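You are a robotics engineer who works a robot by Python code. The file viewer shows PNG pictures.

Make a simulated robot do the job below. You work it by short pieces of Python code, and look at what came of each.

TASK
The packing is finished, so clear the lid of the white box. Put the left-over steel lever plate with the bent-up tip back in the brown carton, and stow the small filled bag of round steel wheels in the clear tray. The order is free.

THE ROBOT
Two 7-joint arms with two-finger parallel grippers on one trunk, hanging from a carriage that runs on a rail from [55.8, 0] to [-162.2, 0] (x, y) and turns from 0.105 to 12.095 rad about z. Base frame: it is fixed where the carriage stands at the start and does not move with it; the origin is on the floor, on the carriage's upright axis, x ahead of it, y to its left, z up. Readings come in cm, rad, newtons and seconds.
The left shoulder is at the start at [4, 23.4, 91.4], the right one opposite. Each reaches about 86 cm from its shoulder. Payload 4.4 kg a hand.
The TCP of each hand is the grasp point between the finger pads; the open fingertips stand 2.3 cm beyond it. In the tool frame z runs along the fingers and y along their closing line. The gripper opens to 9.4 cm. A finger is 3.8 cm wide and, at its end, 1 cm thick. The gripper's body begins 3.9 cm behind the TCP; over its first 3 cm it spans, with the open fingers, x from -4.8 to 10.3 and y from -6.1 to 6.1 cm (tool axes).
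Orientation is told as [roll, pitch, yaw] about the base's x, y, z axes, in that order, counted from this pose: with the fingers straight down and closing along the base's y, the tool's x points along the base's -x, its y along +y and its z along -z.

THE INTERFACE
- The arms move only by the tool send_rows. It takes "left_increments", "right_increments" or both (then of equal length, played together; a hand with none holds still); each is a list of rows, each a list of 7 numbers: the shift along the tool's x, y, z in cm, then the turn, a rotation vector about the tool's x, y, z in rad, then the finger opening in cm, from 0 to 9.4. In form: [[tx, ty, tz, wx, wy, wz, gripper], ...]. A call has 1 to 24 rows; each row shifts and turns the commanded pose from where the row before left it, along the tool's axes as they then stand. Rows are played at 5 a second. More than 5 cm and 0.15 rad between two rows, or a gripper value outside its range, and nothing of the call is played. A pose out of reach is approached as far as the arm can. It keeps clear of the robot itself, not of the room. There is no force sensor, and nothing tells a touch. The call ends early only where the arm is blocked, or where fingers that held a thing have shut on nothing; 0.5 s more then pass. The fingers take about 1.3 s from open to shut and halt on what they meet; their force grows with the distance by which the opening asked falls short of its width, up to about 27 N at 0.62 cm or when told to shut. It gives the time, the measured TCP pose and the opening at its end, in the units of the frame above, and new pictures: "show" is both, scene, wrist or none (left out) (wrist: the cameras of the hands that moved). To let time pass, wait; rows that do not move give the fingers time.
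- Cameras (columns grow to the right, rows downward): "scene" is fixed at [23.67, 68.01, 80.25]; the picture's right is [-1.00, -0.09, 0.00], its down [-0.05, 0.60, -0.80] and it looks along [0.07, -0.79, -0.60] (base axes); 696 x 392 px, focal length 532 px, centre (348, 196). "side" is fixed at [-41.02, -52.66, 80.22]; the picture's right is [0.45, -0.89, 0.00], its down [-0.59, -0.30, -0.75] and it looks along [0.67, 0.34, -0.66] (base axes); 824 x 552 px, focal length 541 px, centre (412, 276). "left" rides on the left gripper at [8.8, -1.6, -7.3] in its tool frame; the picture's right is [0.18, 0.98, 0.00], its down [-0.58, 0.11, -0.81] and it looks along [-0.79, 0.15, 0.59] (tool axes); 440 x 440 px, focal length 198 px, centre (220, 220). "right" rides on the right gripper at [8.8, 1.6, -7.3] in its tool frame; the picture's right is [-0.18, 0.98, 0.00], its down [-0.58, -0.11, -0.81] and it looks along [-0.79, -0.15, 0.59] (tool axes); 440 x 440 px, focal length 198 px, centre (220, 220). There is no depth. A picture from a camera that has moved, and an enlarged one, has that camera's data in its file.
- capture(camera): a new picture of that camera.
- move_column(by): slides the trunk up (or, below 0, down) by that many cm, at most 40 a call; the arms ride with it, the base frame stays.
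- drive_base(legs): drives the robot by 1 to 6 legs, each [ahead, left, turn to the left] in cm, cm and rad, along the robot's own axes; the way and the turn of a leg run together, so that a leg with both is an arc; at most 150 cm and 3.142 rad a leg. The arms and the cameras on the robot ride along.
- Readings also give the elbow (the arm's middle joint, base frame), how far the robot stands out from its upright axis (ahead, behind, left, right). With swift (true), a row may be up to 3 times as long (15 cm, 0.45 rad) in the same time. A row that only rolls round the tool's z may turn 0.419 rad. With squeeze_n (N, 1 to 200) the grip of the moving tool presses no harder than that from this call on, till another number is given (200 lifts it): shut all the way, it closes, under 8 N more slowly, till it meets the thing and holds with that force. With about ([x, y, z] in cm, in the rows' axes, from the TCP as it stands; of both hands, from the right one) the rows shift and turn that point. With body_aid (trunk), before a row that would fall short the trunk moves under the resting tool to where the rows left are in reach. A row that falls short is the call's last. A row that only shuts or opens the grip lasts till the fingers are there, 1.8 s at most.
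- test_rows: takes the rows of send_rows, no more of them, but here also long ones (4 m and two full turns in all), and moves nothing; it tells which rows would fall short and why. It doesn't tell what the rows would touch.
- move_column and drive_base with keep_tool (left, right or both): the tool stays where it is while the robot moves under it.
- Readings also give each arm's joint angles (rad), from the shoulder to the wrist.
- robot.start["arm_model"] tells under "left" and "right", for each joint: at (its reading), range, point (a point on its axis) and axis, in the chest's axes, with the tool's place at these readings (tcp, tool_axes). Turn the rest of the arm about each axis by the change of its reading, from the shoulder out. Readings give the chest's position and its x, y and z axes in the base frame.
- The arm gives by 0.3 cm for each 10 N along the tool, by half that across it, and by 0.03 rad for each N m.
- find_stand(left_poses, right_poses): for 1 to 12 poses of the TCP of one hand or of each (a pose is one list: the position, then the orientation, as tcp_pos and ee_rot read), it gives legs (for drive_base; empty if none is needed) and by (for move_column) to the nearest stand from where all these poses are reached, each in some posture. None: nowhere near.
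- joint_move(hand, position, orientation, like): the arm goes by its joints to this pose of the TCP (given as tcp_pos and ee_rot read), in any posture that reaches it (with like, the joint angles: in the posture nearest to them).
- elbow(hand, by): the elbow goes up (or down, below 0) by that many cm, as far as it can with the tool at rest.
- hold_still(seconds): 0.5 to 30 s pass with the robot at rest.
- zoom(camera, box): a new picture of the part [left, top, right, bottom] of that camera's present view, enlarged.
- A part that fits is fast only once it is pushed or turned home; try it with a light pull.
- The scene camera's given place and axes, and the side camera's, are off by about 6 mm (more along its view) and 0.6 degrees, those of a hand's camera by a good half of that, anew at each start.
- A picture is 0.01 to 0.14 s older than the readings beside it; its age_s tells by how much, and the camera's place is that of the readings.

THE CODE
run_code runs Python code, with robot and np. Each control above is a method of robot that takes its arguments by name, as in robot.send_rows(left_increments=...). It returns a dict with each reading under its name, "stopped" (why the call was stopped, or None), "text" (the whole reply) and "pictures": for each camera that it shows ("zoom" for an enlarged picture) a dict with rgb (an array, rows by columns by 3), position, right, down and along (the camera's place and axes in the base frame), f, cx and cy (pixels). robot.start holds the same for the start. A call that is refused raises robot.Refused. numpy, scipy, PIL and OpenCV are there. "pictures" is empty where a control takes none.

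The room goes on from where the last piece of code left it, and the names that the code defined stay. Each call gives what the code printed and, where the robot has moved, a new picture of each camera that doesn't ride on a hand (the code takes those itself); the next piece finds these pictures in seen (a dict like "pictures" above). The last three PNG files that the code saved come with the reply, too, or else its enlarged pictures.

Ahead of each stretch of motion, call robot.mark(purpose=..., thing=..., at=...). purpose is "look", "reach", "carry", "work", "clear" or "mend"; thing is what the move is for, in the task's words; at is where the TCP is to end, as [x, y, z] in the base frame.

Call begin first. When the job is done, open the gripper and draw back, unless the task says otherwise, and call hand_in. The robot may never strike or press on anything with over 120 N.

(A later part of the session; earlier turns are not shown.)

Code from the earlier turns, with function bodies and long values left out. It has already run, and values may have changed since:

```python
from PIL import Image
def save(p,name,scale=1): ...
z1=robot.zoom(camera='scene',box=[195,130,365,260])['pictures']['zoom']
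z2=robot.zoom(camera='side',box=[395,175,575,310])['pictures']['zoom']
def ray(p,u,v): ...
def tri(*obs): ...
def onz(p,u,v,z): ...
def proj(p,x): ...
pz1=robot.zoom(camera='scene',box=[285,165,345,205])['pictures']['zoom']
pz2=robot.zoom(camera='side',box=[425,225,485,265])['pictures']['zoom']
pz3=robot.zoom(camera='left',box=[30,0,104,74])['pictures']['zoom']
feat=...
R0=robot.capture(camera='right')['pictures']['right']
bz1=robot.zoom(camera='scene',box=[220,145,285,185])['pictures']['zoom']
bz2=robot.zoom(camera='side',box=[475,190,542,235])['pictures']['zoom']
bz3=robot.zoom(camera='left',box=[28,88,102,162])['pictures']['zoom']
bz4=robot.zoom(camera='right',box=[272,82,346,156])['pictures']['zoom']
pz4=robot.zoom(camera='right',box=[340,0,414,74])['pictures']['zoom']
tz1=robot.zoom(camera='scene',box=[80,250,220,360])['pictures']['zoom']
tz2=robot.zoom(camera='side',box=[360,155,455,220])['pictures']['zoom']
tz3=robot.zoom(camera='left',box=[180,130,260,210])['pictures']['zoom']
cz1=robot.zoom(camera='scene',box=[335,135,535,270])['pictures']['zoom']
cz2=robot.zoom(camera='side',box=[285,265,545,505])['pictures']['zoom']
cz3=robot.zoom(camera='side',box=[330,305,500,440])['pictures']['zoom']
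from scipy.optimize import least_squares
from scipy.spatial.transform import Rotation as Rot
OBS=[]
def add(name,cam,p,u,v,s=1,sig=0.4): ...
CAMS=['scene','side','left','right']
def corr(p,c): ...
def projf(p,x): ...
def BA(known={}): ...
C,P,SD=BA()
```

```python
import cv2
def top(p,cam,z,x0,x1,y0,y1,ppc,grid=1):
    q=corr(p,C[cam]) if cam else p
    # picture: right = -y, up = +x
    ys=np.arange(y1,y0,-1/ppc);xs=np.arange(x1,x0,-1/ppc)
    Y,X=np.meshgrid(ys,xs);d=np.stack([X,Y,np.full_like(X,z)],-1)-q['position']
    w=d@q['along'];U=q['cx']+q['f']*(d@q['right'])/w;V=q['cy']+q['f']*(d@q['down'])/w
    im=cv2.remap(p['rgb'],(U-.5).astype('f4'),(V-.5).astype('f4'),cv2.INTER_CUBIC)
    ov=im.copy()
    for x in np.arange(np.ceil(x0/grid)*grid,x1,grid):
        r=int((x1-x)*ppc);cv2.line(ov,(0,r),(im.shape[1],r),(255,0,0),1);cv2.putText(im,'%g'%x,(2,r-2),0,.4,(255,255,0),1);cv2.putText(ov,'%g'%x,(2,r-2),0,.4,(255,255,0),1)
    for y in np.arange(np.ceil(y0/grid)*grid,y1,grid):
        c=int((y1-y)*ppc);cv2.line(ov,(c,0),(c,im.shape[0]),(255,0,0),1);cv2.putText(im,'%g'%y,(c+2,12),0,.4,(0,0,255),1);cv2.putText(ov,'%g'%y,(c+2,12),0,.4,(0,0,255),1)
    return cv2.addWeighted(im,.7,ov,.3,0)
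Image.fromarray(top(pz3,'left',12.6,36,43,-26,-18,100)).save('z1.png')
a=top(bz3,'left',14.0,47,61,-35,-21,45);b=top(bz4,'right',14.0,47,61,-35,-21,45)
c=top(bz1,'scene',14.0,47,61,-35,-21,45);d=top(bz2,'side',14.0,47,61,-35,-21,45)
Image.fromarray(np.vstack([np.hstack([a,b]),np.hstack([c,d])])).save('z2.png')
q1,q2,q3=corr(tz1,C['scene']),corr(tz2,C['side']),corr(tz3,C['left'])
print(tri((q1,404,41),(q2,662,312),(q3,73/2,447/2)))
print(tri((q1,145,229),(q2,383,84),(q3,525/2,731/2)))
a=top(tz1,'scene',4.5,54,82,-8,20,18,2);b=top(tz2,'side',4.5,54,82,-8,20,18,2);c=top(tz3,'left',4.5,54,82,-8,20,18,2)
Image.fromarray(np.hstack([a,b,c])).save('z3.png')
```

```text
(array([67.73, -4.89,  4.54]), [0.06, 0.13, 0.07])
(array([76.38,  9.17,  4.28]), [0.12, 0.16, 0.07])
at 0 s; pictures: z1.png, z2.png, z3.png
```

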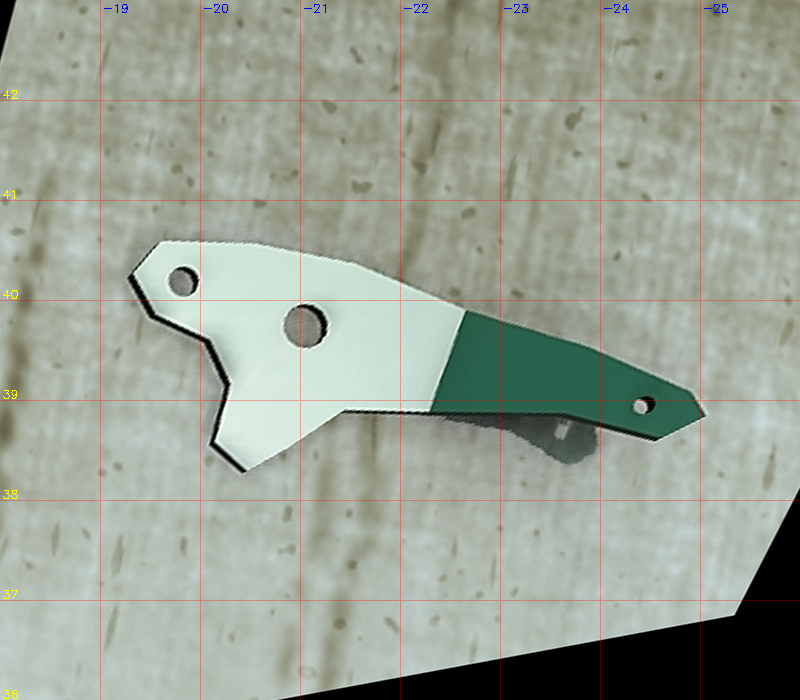

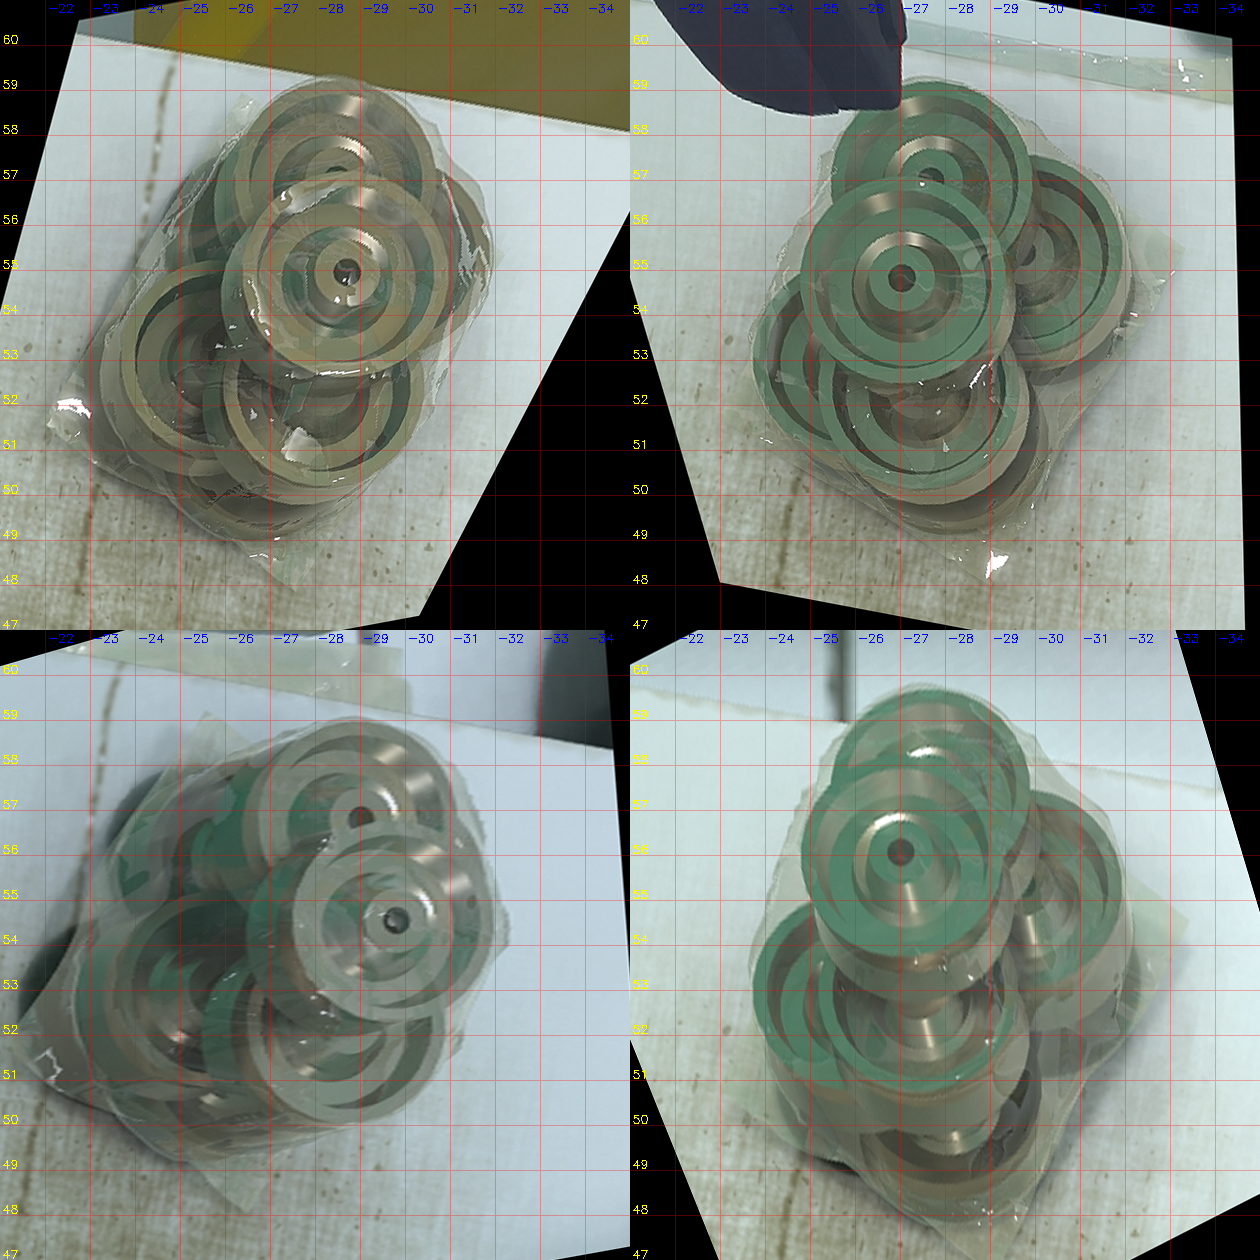

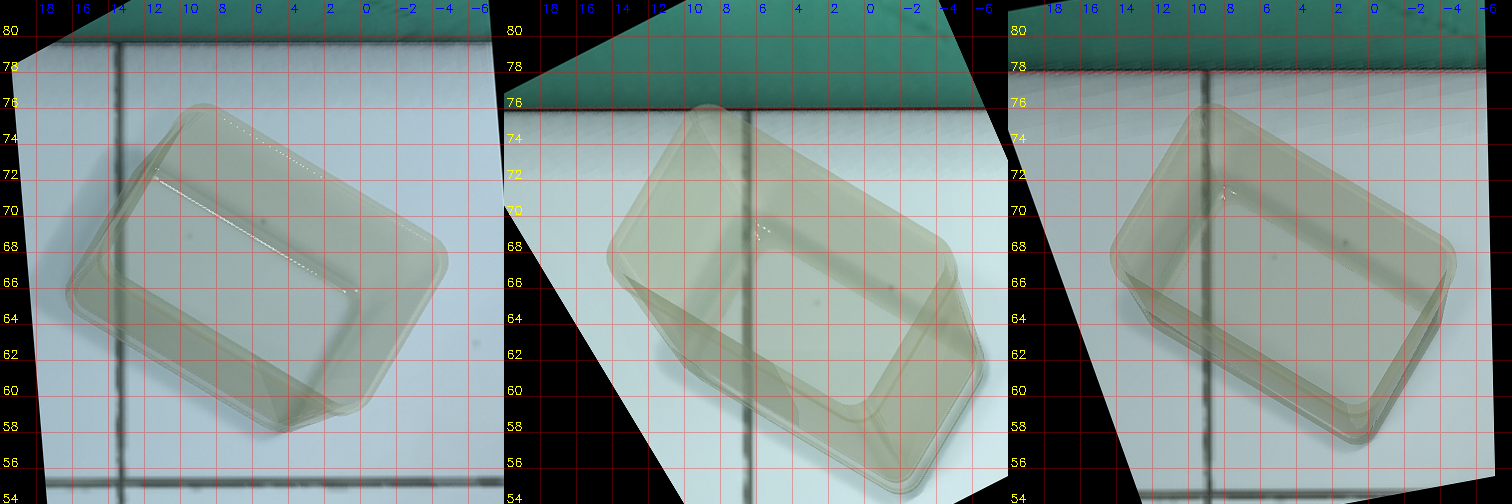

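```python
def topr(p,cam,z,c,ang,h,ppc,grid=1):
    # frame turned by ang about centre c; picture up = turned x, right = -turned y
    q=corr(p,C[cam]) if cam else dict(p)
    R=Rot.from_euler('z',-ang).as_matrix()
    q['position']=R@(q['position']-np.array([c[0],c[1],0]))
    for k in('right','down','along'): q[k]=R@q[k]
    return top(q,None,z,-h[0],h[0],-h[1],h[1],ppc,grid)
ang=np.radians(-31)
ims=[[topr(p,cam,z,(67.6,4.75),ang,(8,10.5),30) for p,cam in((tz1,'scene'),(tz3,'left'))] for z in (4.5,0.1)]
Image.fromarray(np.vstack([np.hstack(r) for r in ims])).save('z1.png')
Image.fromarray(top(cz2,'side',0.5,-8,36,-44,-10,24,2)).save('z2.png')
h1=robot.zoom(camera='side',box=[290,0,420,110])['pictures']['zoom'];h2=robot.zoom(camera='scene',box=[220,0,360,150])['pictures']['zoom']
Image.fromarray(np.hstack([h1['rgb'],cv2.resize(h2['rgb'],(980,552))])).save('z3.png')
# outline of the bent tip
q=corr(pz3,C['left']);n=np.cross(P['D']-P['E'],P['T']-P['E']);n/=np.linalg.norm(n);print(n)
for uv in [(201,218),(131,182),(77,146),(65,131),(84,123),(139,150),(200,165)]:
    o,d=ray(q,*uv);print(uv,(o+d*((P['E']-o)@n)/(d@n)).round(2))
print(robot.find_stand(right_poses=[[39.1,-23,15,0,0,1.1],[12,-23,4,0,0,1.4]]))
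print(robot.find_stand(right_poses=[[54.2,-27.8,15,0,0,-.54],[67.6,4.75,2.8,0,0,-.54]]))
print(robot.find_stand(left_poses=[[54.2,-27.8,15,0,0,-.54],[67.6,4.75,2.8,0,0,-.54]]))
```

```text
[-0.20401115 -0.54891322 -0.81060084]
(201, 218) [ 39.9  -22.65  12.61]
(131, 182) [ 39.29 -23.54  13.36]
(77, 146) [ 38.71 -24.12  13.9 ]
(65, 131) [ 38.46 -24.19  14.01]
(84, 123) [ 38.3  -23.83  13.81]
(139, 150) [ 38.7  -23.17  13.26]
(200, 165) [ 38.89 -22.27  12.6 ]
{'stopped': None, 'text': 'legs: None\nby: None', 'legs': None, 'by': None, 'pictures': {}}
{'stopped': None, 'text': 'legs: None\nby: None', 'legs': None, 'by': None, 'pictures': {}}
{'stopped': None, 'text': 'legs: None\nby: None', 'legs': None, 'by': None, 'pictures': {}}
at 0 s; pictures: scene, side, z1.png, z2.png, z3.png
```

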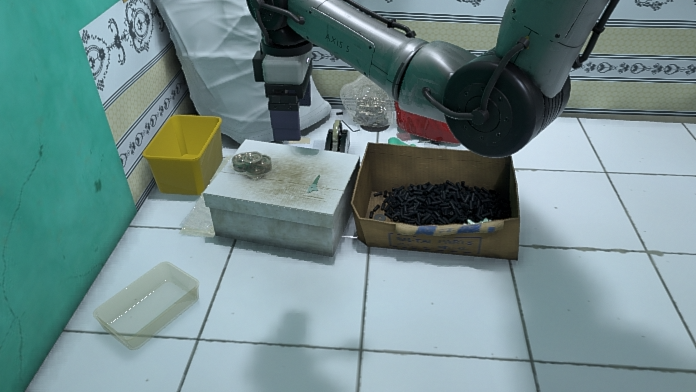

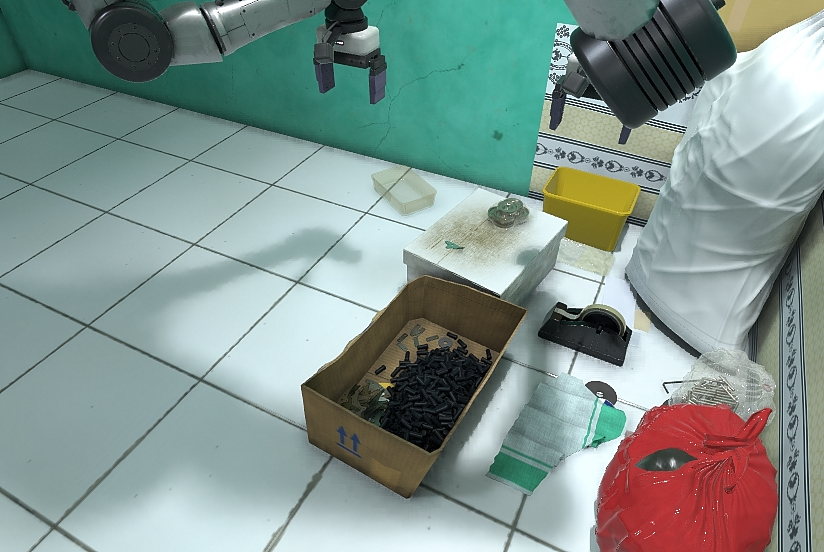

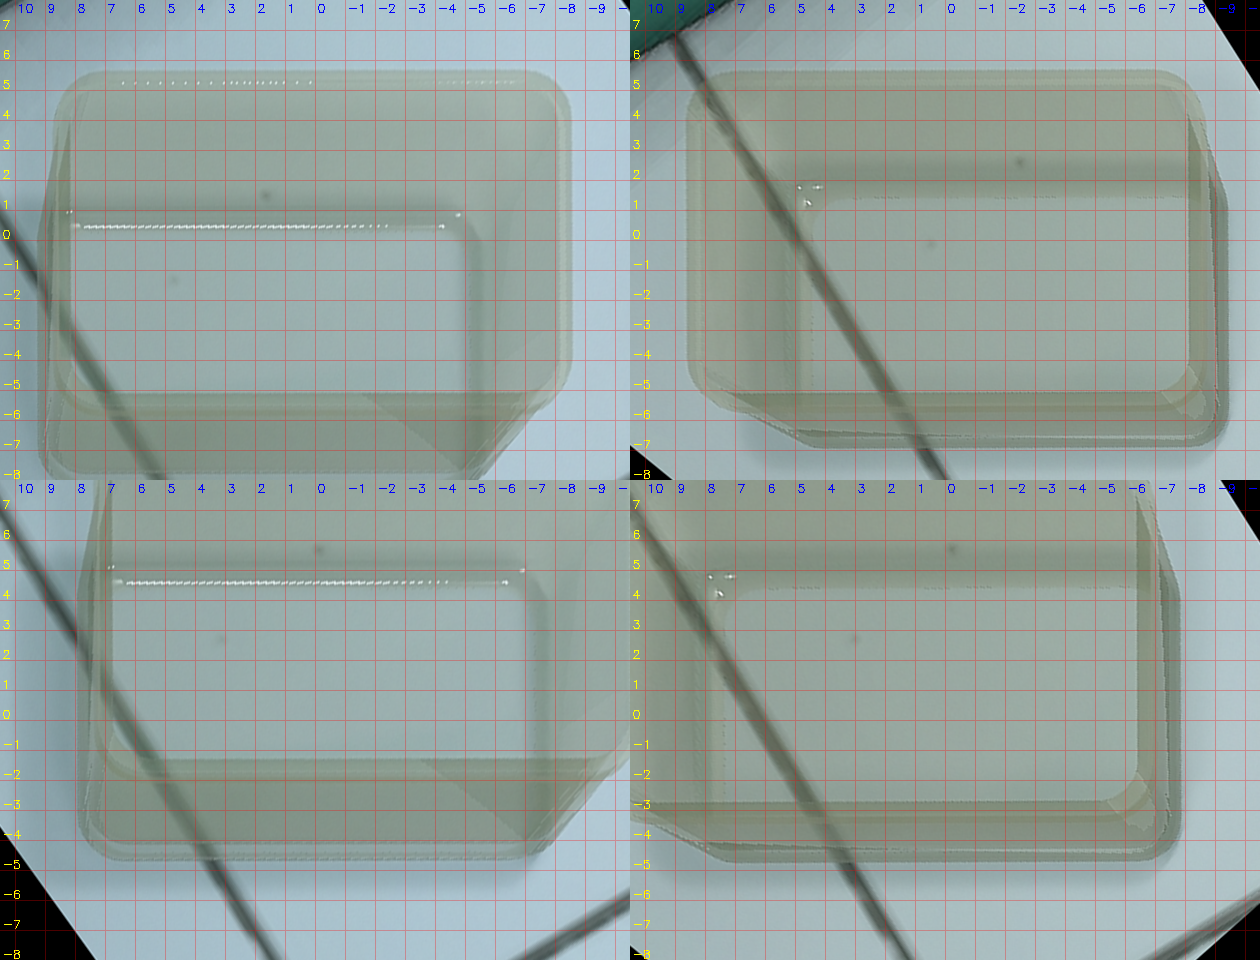

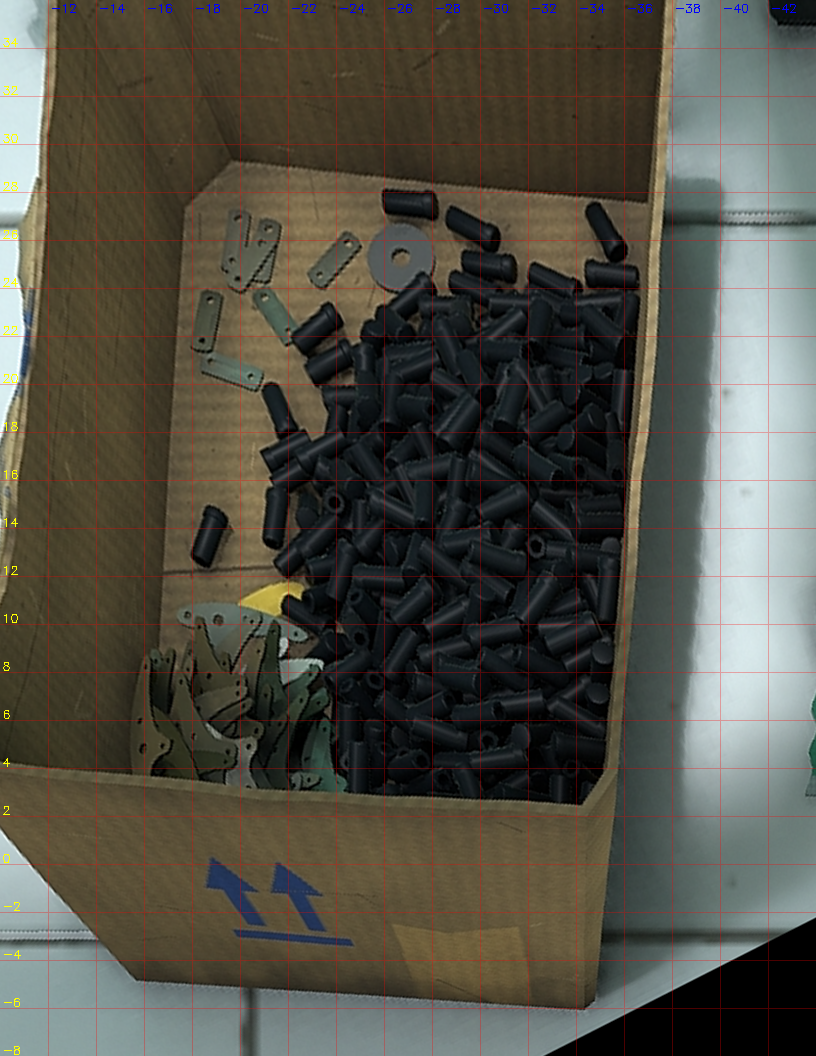

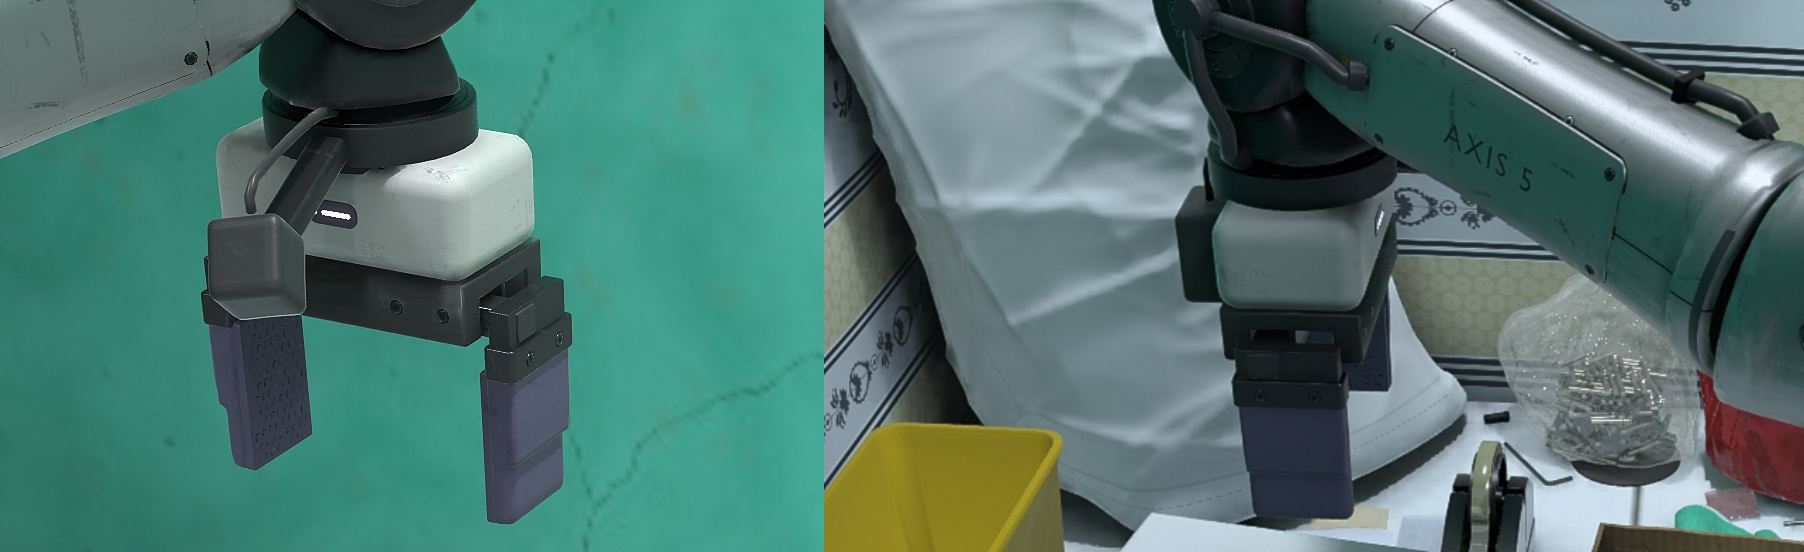

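```python
for ps in ([[39.1,-23,15,0,0,1.1]],[[12,-23,4,0,0,1.4]],[[12,-23,7,0,0,1.4]],[[12,-23,10,0,0,1.4]],[[54.2,-27.8,15,0,0,-.54]],[[67.6,4.75,2.8,0,0,-.54]],[[67.6,4.75,4,0,0,-.54]],[[67.6,4.75,6,0,0,-.54]],[[67.6,4.75,9,0,0,-.54]]):
    print(ps,robot.find_stand(right_poses=ps)['text'].replace('\n',' '),'|',robot.find_stand(left_poses=ps)['text'].replace('\n',' '))
R_0=np.diag([-1.,1,-1])
def RM(rpy): return Rot.from_euler('xyz',rpy).as_matrix()@R_0
def row(p0,R0_,p1,R1,g):
    return list(R0_.T@(np.array(p1,float)-p0))+list(Rot.from_matrix(R0_.T@R1).as_rotvec())+[g]
st=robot.start
p=np.array(st['right_tcp_pos']);R=RM(st['right_ee_rot']);rows=[]
for w in ([39.1,-23,22,0,0,1.1],[39.1,-23,15,0,0,1.1],[39.1,-23,22,0,0,1.1],[12,-23,22,0,0,1.4],[12,-23,7,0,0,1.4],[12,-23,4,0,0,1.4]):
    rows.append(row(p,R,w[:3],RM(w[3:]),4));p=np.array(w[:3],float);R=RM(w[3:])
print(robot.test_rows(right_increments=rows)['text'])
```

```text
[[39.1, -23, 15, 0, 0, 1.1]] legs: [[30.0, 0.0, 0.0]] by: 0.0 | legs: [[7.5, 0.0, 0.0], [0.0, 0.0, -1.571]] by: 0.0
[[12, -23, 4, 0, 0, 1.4]] legs: None by: None | legs: None by: None
[[12, -23, 7, 0, 0, 1.4]] legs: None by: None | legs: None by: None
[[12, -23, 10, 0, 0, 1.4]] legs: [] by: 0.0 | legs: None by: None
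[[54.2, -27.8, 15, 0, 0, -0.54]] legs: [[45.0, 0.0, 0.0]] by: 0.0 | legs: [[22.5, 0.0, 0.0], [0.0, 0.0, -1.571]] by: 0.0
[[67.6, 4.75, 2.8, 0, 0, -0.54]] legs: None by: None | legs: None by: None
[[67.6, 4.75, 4, 0, 0, -0.54]] legs: None by: None | legs: None by: None
[[67.6, 4.75, 6, 0, 0, -0.54]] legs: None by: None | legs: None by: None
[[67.6, 4.75, 9, 0, 0, -0.54]] legs: [[37.5, 0.0, 0.0], [0.0, 0.0, 1.571]] by: 0.0 | legs: [[37.5, 0.0, 0.0], [0.0, 0.0, -1.047]] by: 0.0
right hand would fall short: row 6 (row 6: the arm is stretched; short by 1.2 cm and 0.017 rad; the last pose is in reach with the trunk moved by -5.0 cm; with body_aid the robot looks for a place from which the rows are in reach)
at 0 s; pictures: scene, side
```

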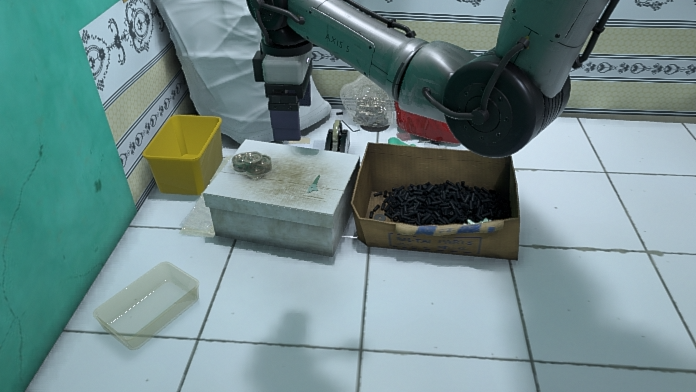

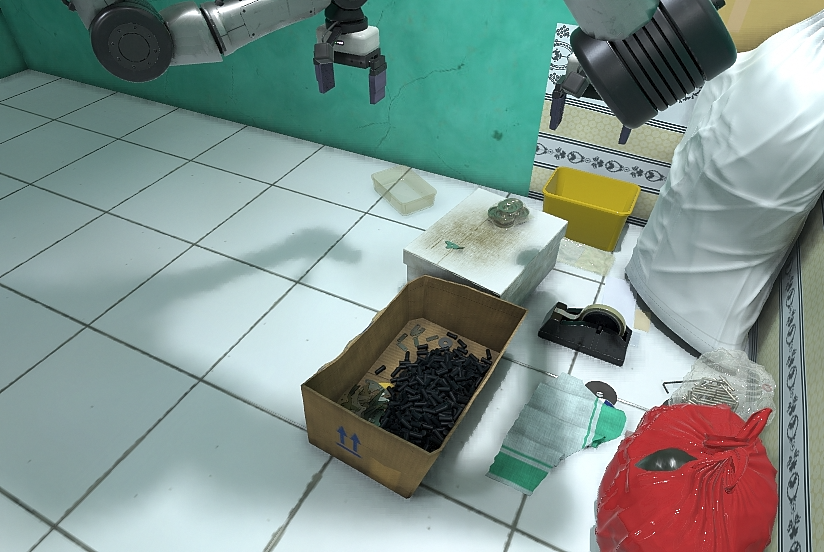

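```python
from scipy.spatial.transform import Slerp
from scipy.special import comb
def bez(ctrl,s):
    ctrl=np.array(ctrl,float);n=len(ctrl)-1
    return sum(comb(n,i)*s**i*(1-s)**(n-i)*ctrl[i] for i in range(n+1))
def plan(st,ctrl,rpy,g0,g1,hand='right',vmax=4.0,wmax=0.135,nmin=2,rot_end=1.0,rot_start=0.0,start=None):
    p0=np.array(st[hand+'_tcp_pos'],float);R0_=RM(st[hand+'_ee_rot'])
    if start is not None: p0,R0_=np.array(start[:3],float),RM(start[3:])
    R1=RM(rpy);sl=Slerp([0,1],Rot.from_matrix([R0_,R1]))
    ss=np.linspace(0,1,400);pts=np.array([bez([p0]+list(ctrl),s) for s in ss])
    L=np.r_[0,np.cumsum(np.linalg.norm(np.diff(pts,axis=0),axis=1))];L/=max(L[-1],1e-9)
    for n in range(nmin,25):
        k=np.arange(n)+.5;v=np.minimum(1,np.minimum(k,n-k)/2.5);u=np.cumsum(v)/v.sum()
        p,R,rows,way=p0,R0_,[],[]
        for a in u:
            q=np.array([np.interp(a,L,pts[:,j]) for j in range(3)]);Q=sl(np.clip((a-rot_start)/(rot_end-rot_start),0,1)).as_matrix()
            rows.append([float(x) for x in row(p,R,q,Q,np.clip(g0+(g1-g0)*min(1,a/0.85),0,9.4))]);p,R=q,Q;way.append(q)
        A=np.array(rows)
        if np.linalg.norm(A[:,:3],axis=1).max()<=vmax and np.linalg.norm(A[:,3:6],axis=1).max()<=wmax: return rows,np.array(way)
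    raise Exception('too long')
robot.mark(purpose='reach',thing='steel lever plate with the bent-up tip',at=[38.92,-23.55,14.9])
st=robot.move_column(by=-5.0);print(st['text'])
rows,way=plan(st,[[39.2,-25,32],[38.92,-23.55,18.5]],[0,0,1.166],9.4,3.2)
print(len(rows),robot.test_rows(right_increments=rows)['text'])
st=robot.send_rows(right_increments=rows,show='wrist');print(st['text'])
R1=st['pictures']['right'];save(R1,'z1.png',2)
c=proj(R1,[39.3,-22.2,13]);print(c)
pz5=robot.zoom(camera='right',box=[int(c[0]-60),int(c[1]-50),int(c[0]+60),int(c[1]+70)])['pictures']['zoom'];save(pz5,'z2.png',2)
```

```text
t: 1.2
left_tcp_pos: [37.91, -0.66, 37.77]
left_ee_rot: [0.001, 0.001, -0.001]
left_width: 9.41
left_joint angles: [0.14, -0.084, -0.621, 1.627, 0.014, -1.787, 0.63]
left_elbow: [11.79, 18.46, 49.63]
right_tcp_pos: [40.26, -41.96, 38.85]
right_ee_rot: [-0.002, 0.001, 0.0]
right_width: 9.41
right_joint angles: [0.063, 0.787, -0.3, 1.684, 0.768, -1.501, 0.293]
right_elbow: [8.65, -49.37, 59.3]
trunk travel left (down, up): [-0.1, 76.9]
robot x, y, heading: [0.0, -0.29, 0.004]
stands out: [45.0, 9.4, 29.6, 57.3]
chest position: [0.01, -0.06, 86.41]
chest axes: [[1.0, 0.0, 0.0001], [0.0, 1.0, -0.0001], [-0.0001, 0.0001, 1.0]]
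12 every row is in reach
t: 4.0
left_tcp_pos: [37.9, -0.65, 37.72]
left_ee_rot: [0.001, 0.001, -0.001]
left_width: 9.41
left_joint angles: [0.14, -0.084, -0.623, 1.623, 0.014, -1.787, 0.63]
left_elbow: [11.79, 18.46, 49.63]
right_tcp_pos: [39.05, -23.59, 18.34]
right_ee_rot: [0.002, -0.003, 1.172]
right_width: 3.19
right_joint angles: [0.272, 0.422, -0.883, 1.127, 0.559, -1.047, -0.611]
right_elbow: [15.62, -36.92, 53.24]
right joints allow a turn about the tool's z of: [4.189, -2.793]
trunk travel left (down, up): [-0.1, 76.9]
robot x, y, heading: [0.0, -0.29, 0.004]
stands out: [44.6, 9.4, 29.7, 44.9]
chest position: [0.0, -0.02, 86.41]
chest axes: [[1.0, 0.0, 0.0], [0.0, 1.0, 0.0001], [0.0, -0.0001, 1.0]]
[226.1 168.2]
at 4 s; pictures: scene, side, z1.png, z2.png
```

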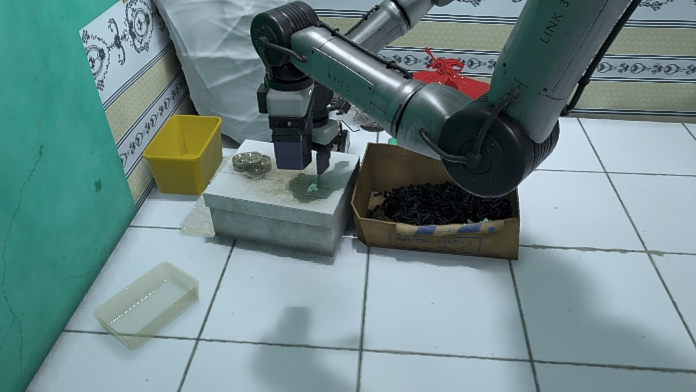

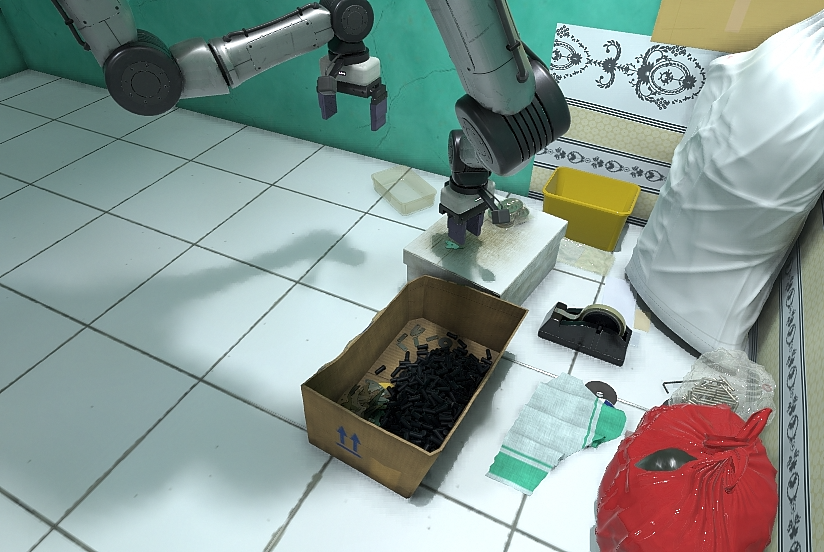

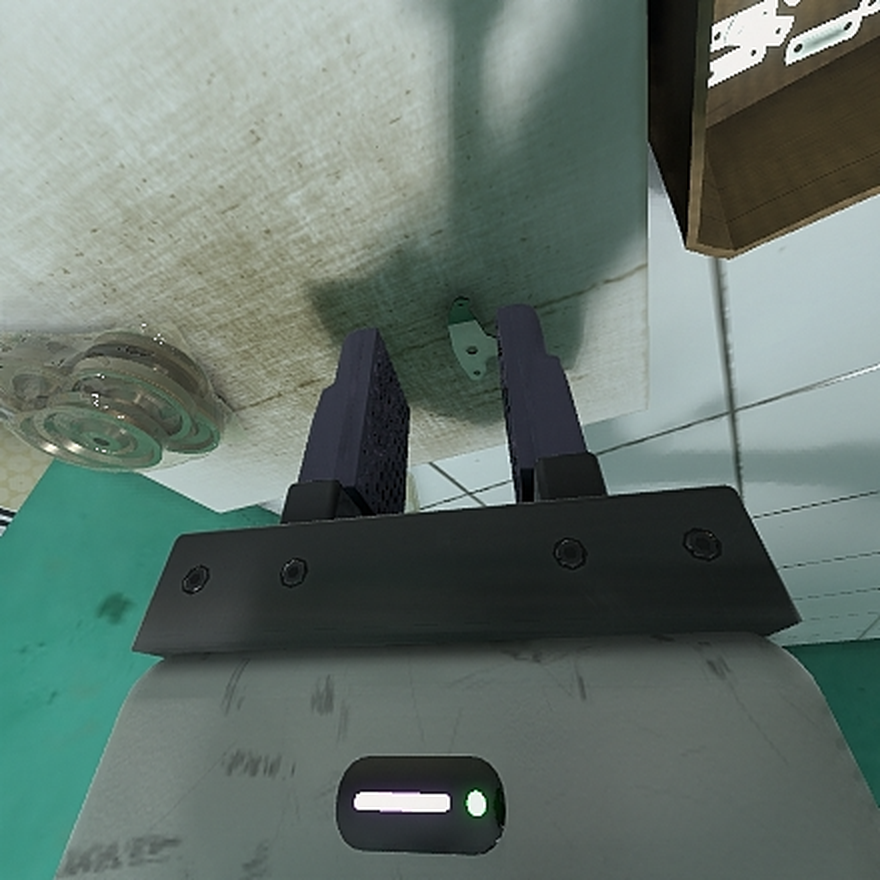

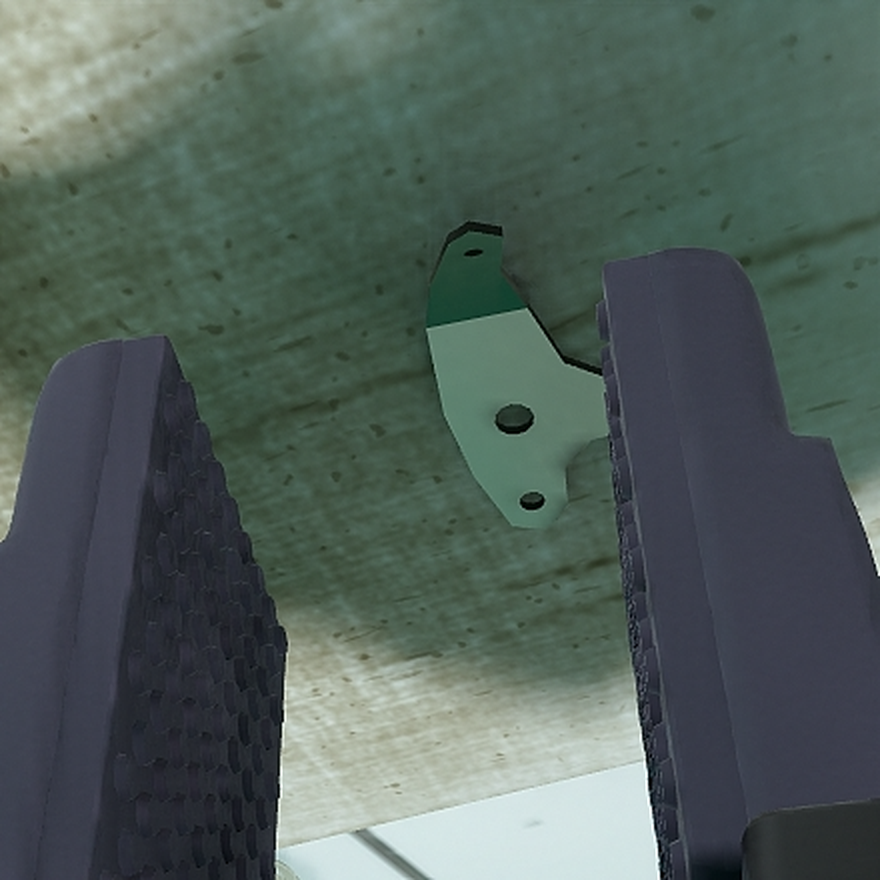

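```python
new={'A':(532,501),'B':(514.5,419.5),'C':(473.5,253),'D':(426,328),'E':(528,308),'T':(469,231)}
for k,uv in new.items():
    print(k,proj(corr(pz5,C['right']),P[k])*2,uv);add(k,'right',pz5,*uv,2,sig=0.7)
add('bt','right',R1,101,442,2,sig=1);add('l2','right',R1,648,408,2,sig=1);add('l1','right',R1,221,514,2,sig=1)
C,P,SD=BA()
for k in C: print(k,C[k].round(4))
for k in P: print(k,P[k].round(2),SD[k].round(2))
fz=robot.zoom(camera='side',box=[425,205,505,260])['pictures']['zoom']
fs=robot.zoom(camera='scene',box=[280,150,360,200])['pictures']['zoom']
def fingers(st,hand='right'):
    p=np.array(st[hand+'_tcp_pos']);R=RM(st[hand+'_ee_rot']);w=st[hand+'_width']/2
    return [p+R@np.array([x,s*(w+t),2.3]) for s in(-1,1) for x in(-1.9,1.9) for t in (0,1)]
def ov(p,cam,pts,name,s=1):
    im=cv2.resize(p['rgb'],None,fx=s,fy=s,interpolation=cv2.INTER_CUBIC);q=corr(p,C[cam])
    for x in pts:
        u,v=projf(q,x)*s;cv2.circle(im,(int(round(u)),int(round(v))),3,(255,0,0),-1)
    Image.fromarray(im).save(name)
ov(fz,'side',fingers(st),'z1.png');ov(fs,'scene',fingers(st),'z2.png');ov(pz5,'right',fingers(st),'z3.png',2)
```

```text
A [494.2 497.2] (532, 501)
B [474.  415.8] (514.5, 419.5)
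C [421.2 250. ] (473.5, 253)
D [383.2 324.4] (426, 328)
E [482.2 305.4] (528, 308)
T [416.6 232.2] (469, 231)
cost 29.24494789476618 dof 92 max 1.4671228307547455
scene [ 1.457e-01  4.145e-01 -6.460e-01 -8.800e-03 -5.000e-04  8.600e-03]
side [ 0.0634  0.3882  0.2258  0.0033 -0.0012 -0.0033]
left [ 0.0439 -0.1682 -0.5648  0.0044 -0.0016  0.0007]
right [-3.211e-01 -1.412e-01  4.455e-01  2.700e-03 -1.000e-04  3.000e-03]
A [ 39.84 -19.9   12.61] [0.1  0.11 0.09]
B [ 39.39 -21.12  12.61] [0.1  0.11 0.09]
C [ 38.31 -23.88  13.67] [0.1  0.11 0.1 ]
D [ 39.54 -22.72  12.61] [0.1  0.11 0.1 ]
E [ 38.53 -22.34  12.61] [0.1  0.11 0.1 ]
T [ 38.12 -24.27  14.01] [0.1 0.1 0.1]
b1 [ 48.26 -28.62  12.59] [0.12 0.11 0.13]
b2 [ 51.88 -22.64  12.94] [0.17 0.15 0.19]
b3 [ 59.3  -27.05  13.07] [0.19 0.21 0.19]
b4 [ 55.77 -33.17  12.92] [0.15 0.12 0.14]
bt [ 53.5  -27.67  15.51] [0.13 0.11 0.11]
c1 [ 28.57 -40.61  12.5 ] [0.18 0.16 0.2 ]
c2 [ 30.88 -19.38  10.42] [0.16 0.17 0.17]
c3 [ 29.03 -16.39   8.64] [0.16 0.17 0.17]
c4 [ -2.92 -14.48  12.47] [0.17 0.2  0.17]
f1 [72.09  1.51  0.  ] [0.19 0.18 0.05]
f2 [71.18  5.88  0.  ] [0.2  0.19 0.05]
f3 [56.76  9.9  -0.  ] [0.16 0.18 0.05]
f4 [82.46  9.96 -0.  ] [0.23 0.21 0.05]
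fc5 [ -4.97 -15.51   0.02] [0.18 0.21 0.05]
l1 [ 62.21 -17.92  12.42] [0.18 0.15 0.13]
l2 [ 34.05 -12.88  12.33] [0.12 0.15 0.12]
l3 [ 30.07 -34.79  12.42] [0.15 0.15 0.17]
l4 [ 58.29 -39.77  12.42] [0.19 0.15 0.18]
w [ 24.88 -26.78   0.61] [0.13 0.14 0.14]
at 4 s; pictures: z1.png, z2.png, z3.png
```

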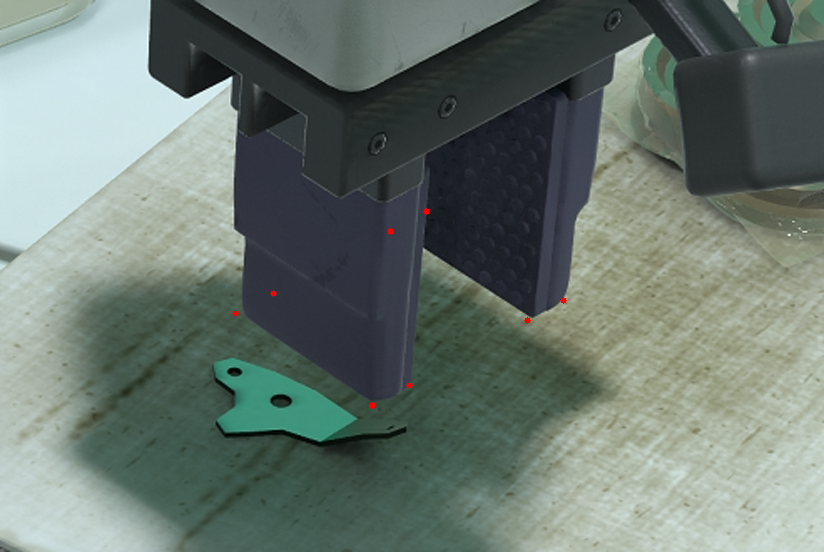

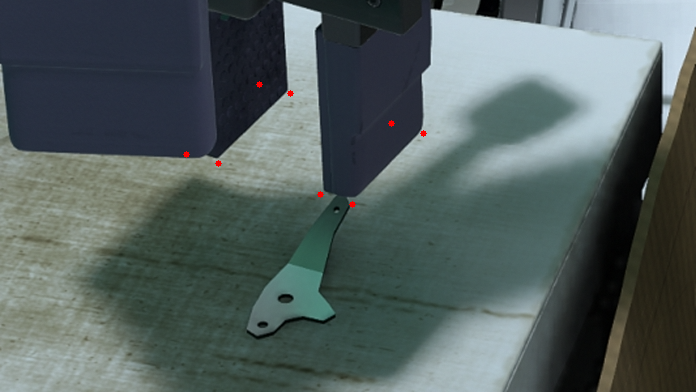

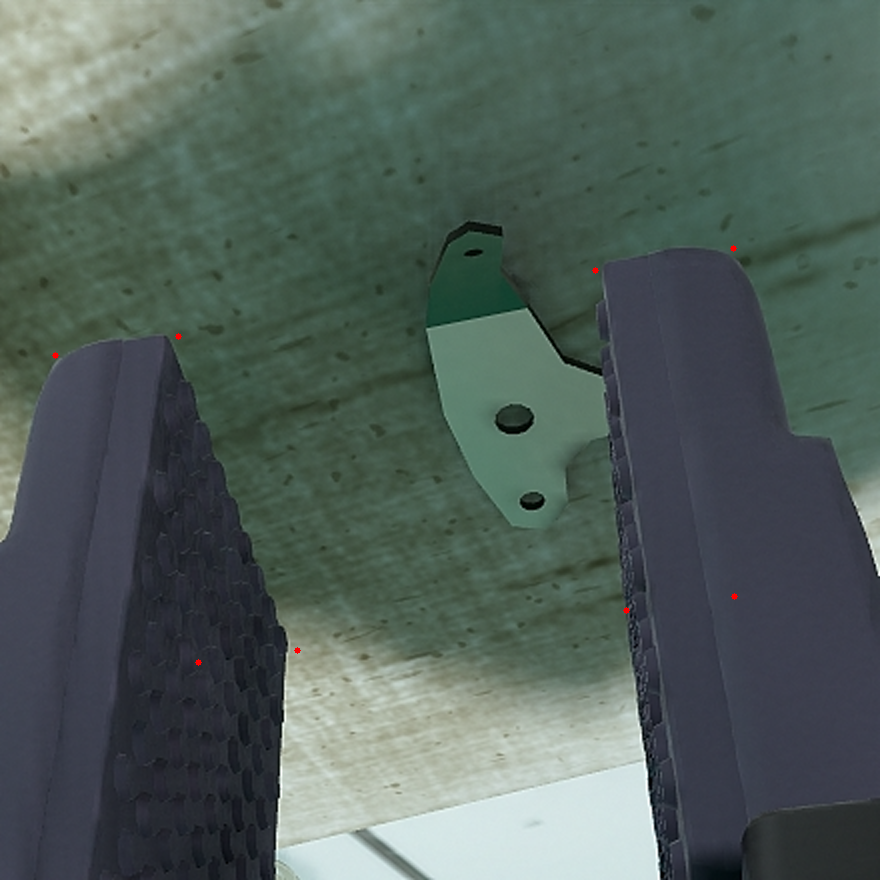

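```python
robot.mark(purpose='reach',thing='steel lever plate with the bent-up tip',at=[38.56,-23.63,14.88])
rows,way=plan(st,[[38.56,-23.63,16.5],[38.56,-23.63,14.88]],[0,0,1.168],3.2,2.6,nmin=4)
st=robot.send_rows(right_increments=rows,show='wrist');print(st['text'])
pz6=robot.zoom(camera='right',box=[165,130,285,250])['pictures']['zoom']
fz=robot.zoom(camera='side',box=[425,215,505,270])['pictures']['zoom']
fs=robot.zoom(camera='scene',box=[285,160,355,200])['pictures']['zoom']
pts=[P[k] for k in 'ABCDET']
ov(fz,'side',fingers(st),'z1.png');ov(fs,'scene',fingers(st),'z2.png');ov(pz6,'right',fingers(st)+pts,'z3.png',2)
```

```text
t: 5.3
left_tcp_pos: [37.91, -0.71, 37.73]
left_ee_rot: [0.001, 0.001, -0.001]
left_width: 9.41
left_joint angles: [0.14, -0.084, -0.623, 1.623, 0.014, -1.787, 0.63]
left_elbow: [11.79, 18.46, 49.63]
right_tcp_pos: [38.64, -23.64, 14.93]
right_ee_rot: [-0.002, 0.001, 1.161]
right_width: 2.6
right_joint angles: [0.288, 0.354, -0.89, 0.949, 0.557, -0.942, -0.654]
right_elbow: [16.34, -34.16, 52.6]
right joints allow a turn about the tool's z of: [4.363, -2.793]
trunk travel left (down, up): [-0.1, 76.9]
robot x, y, heading: [0.0, -0.29, 0.004]
stands out: [44.3, 9.4, 29.6, 42.4]
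chest position: [0.0, -0.06, 86.41]
chest axes: [[1.0, 0.0, 0.0], [0.0, 1.0, -0.0002], [0.0, 0.0002, 1.0]]
at 5 s; pictures: scene, side, z1.png, z2.png, z3.png
```

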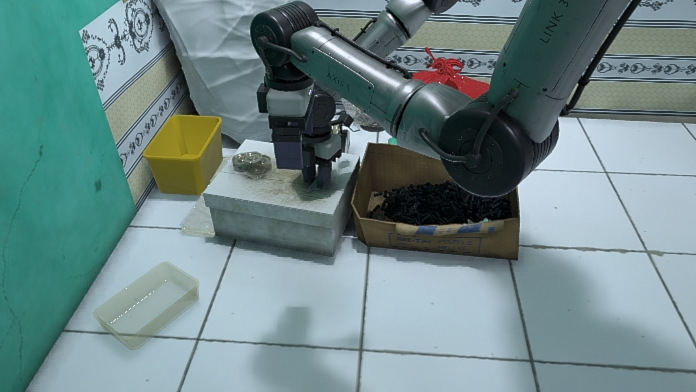

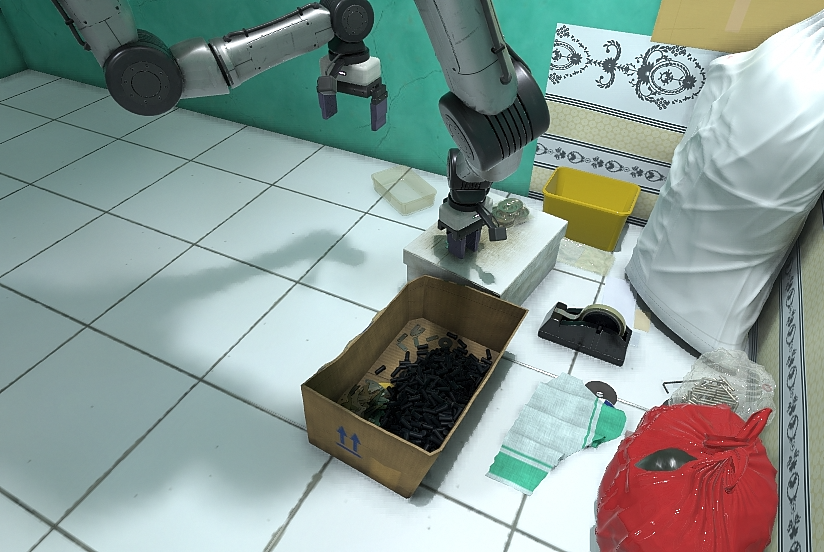

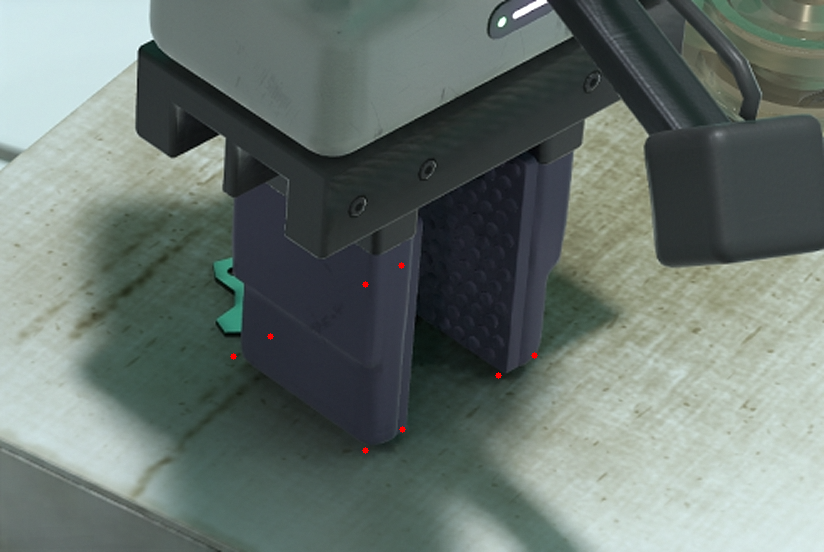

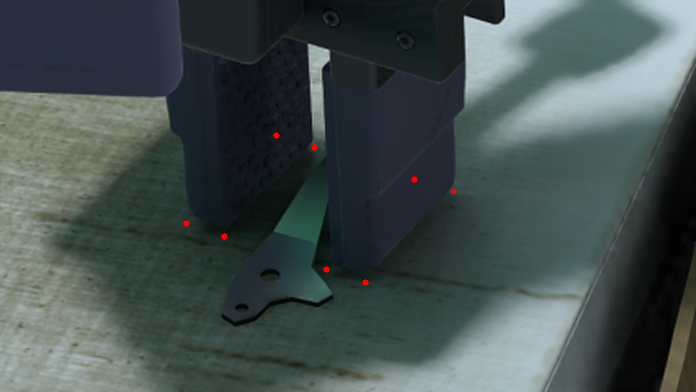

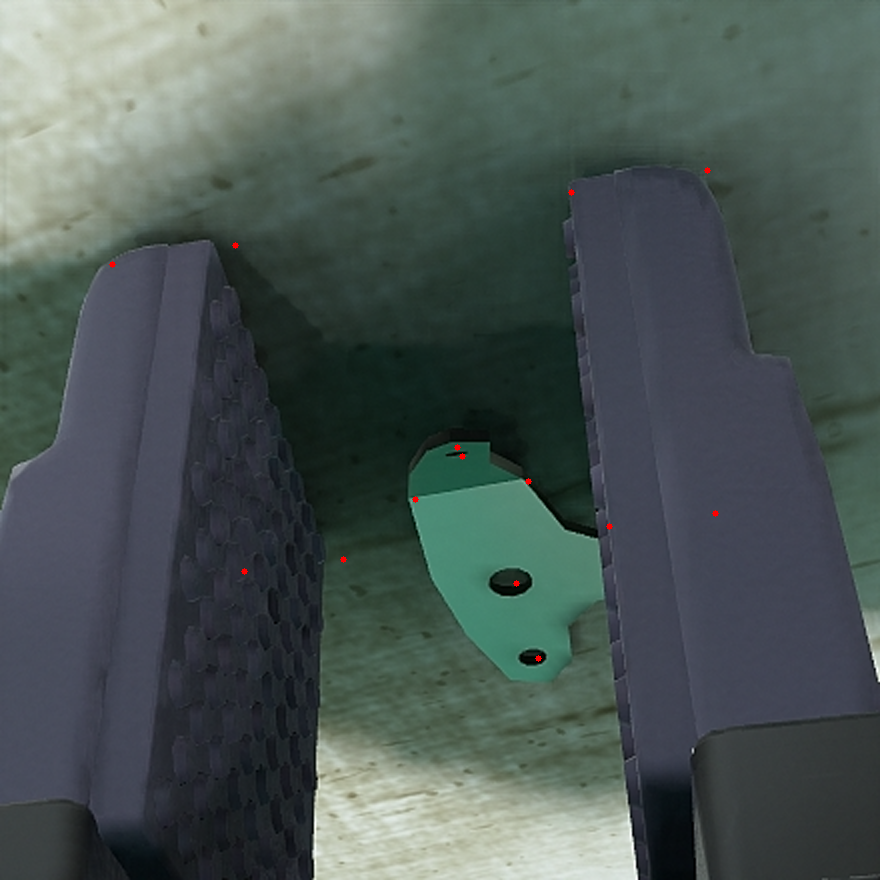

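```python
st=robot.send_rows(right_increments=[[0,0,0,0,0,0,0]],squeeze_n=14,show='wrist');print(st['text'])
pz7=robot.zoom(camera='right',box=[165,130,285,250])['pictures']['zoom']
fs=robot.zoom(camera='scene',box=[285,160,355,200])['pictures']['zoom']
save(pz7,'z1.png',2);save(fs,'z2.png')
```

```text
t: 6.6
left_tcp_pos: [37.94, -0.75, 37.71]
left_ee_rot: [0.001, 0.001, -0.001]
left_width: 9.41
left_joint angles: [0.14, -0.084, -0.623, 1.623, 0.014, -1.785, 0.63]
left_elbow: [11.79, 18.46, 49.63]
right_tcp_pos: [38.41, -23.73, 15.25]
right_ee_rot: [-0.002, -0.001, 1.161]
right_width: 0.03
right_joint angles: [0.284, 0.358, -0.89, 0.96, 0.559, -0.946, -0.653]
right_elbow: [16.07, -34.39, 52.67]
right joints allow a turn about the tool's z of: [4.363, -2.793]
trunk travel left (down, up): [-0.1, 76.9]
robot x, y, heading: [0.0, -0.29, 0.004]
stands out: [44.2, 9.4, 29.6, 42.6]
chest position: [-0.01, -0.11, 86.41]
chest axes: [[1.0, -0.0001, -0.0001], [0.0001, 1.0, -0.0005], [0.0001, 0.0005, 1.0]]
at 7 s; pictures: scene, side, z1.png, z2.png
```

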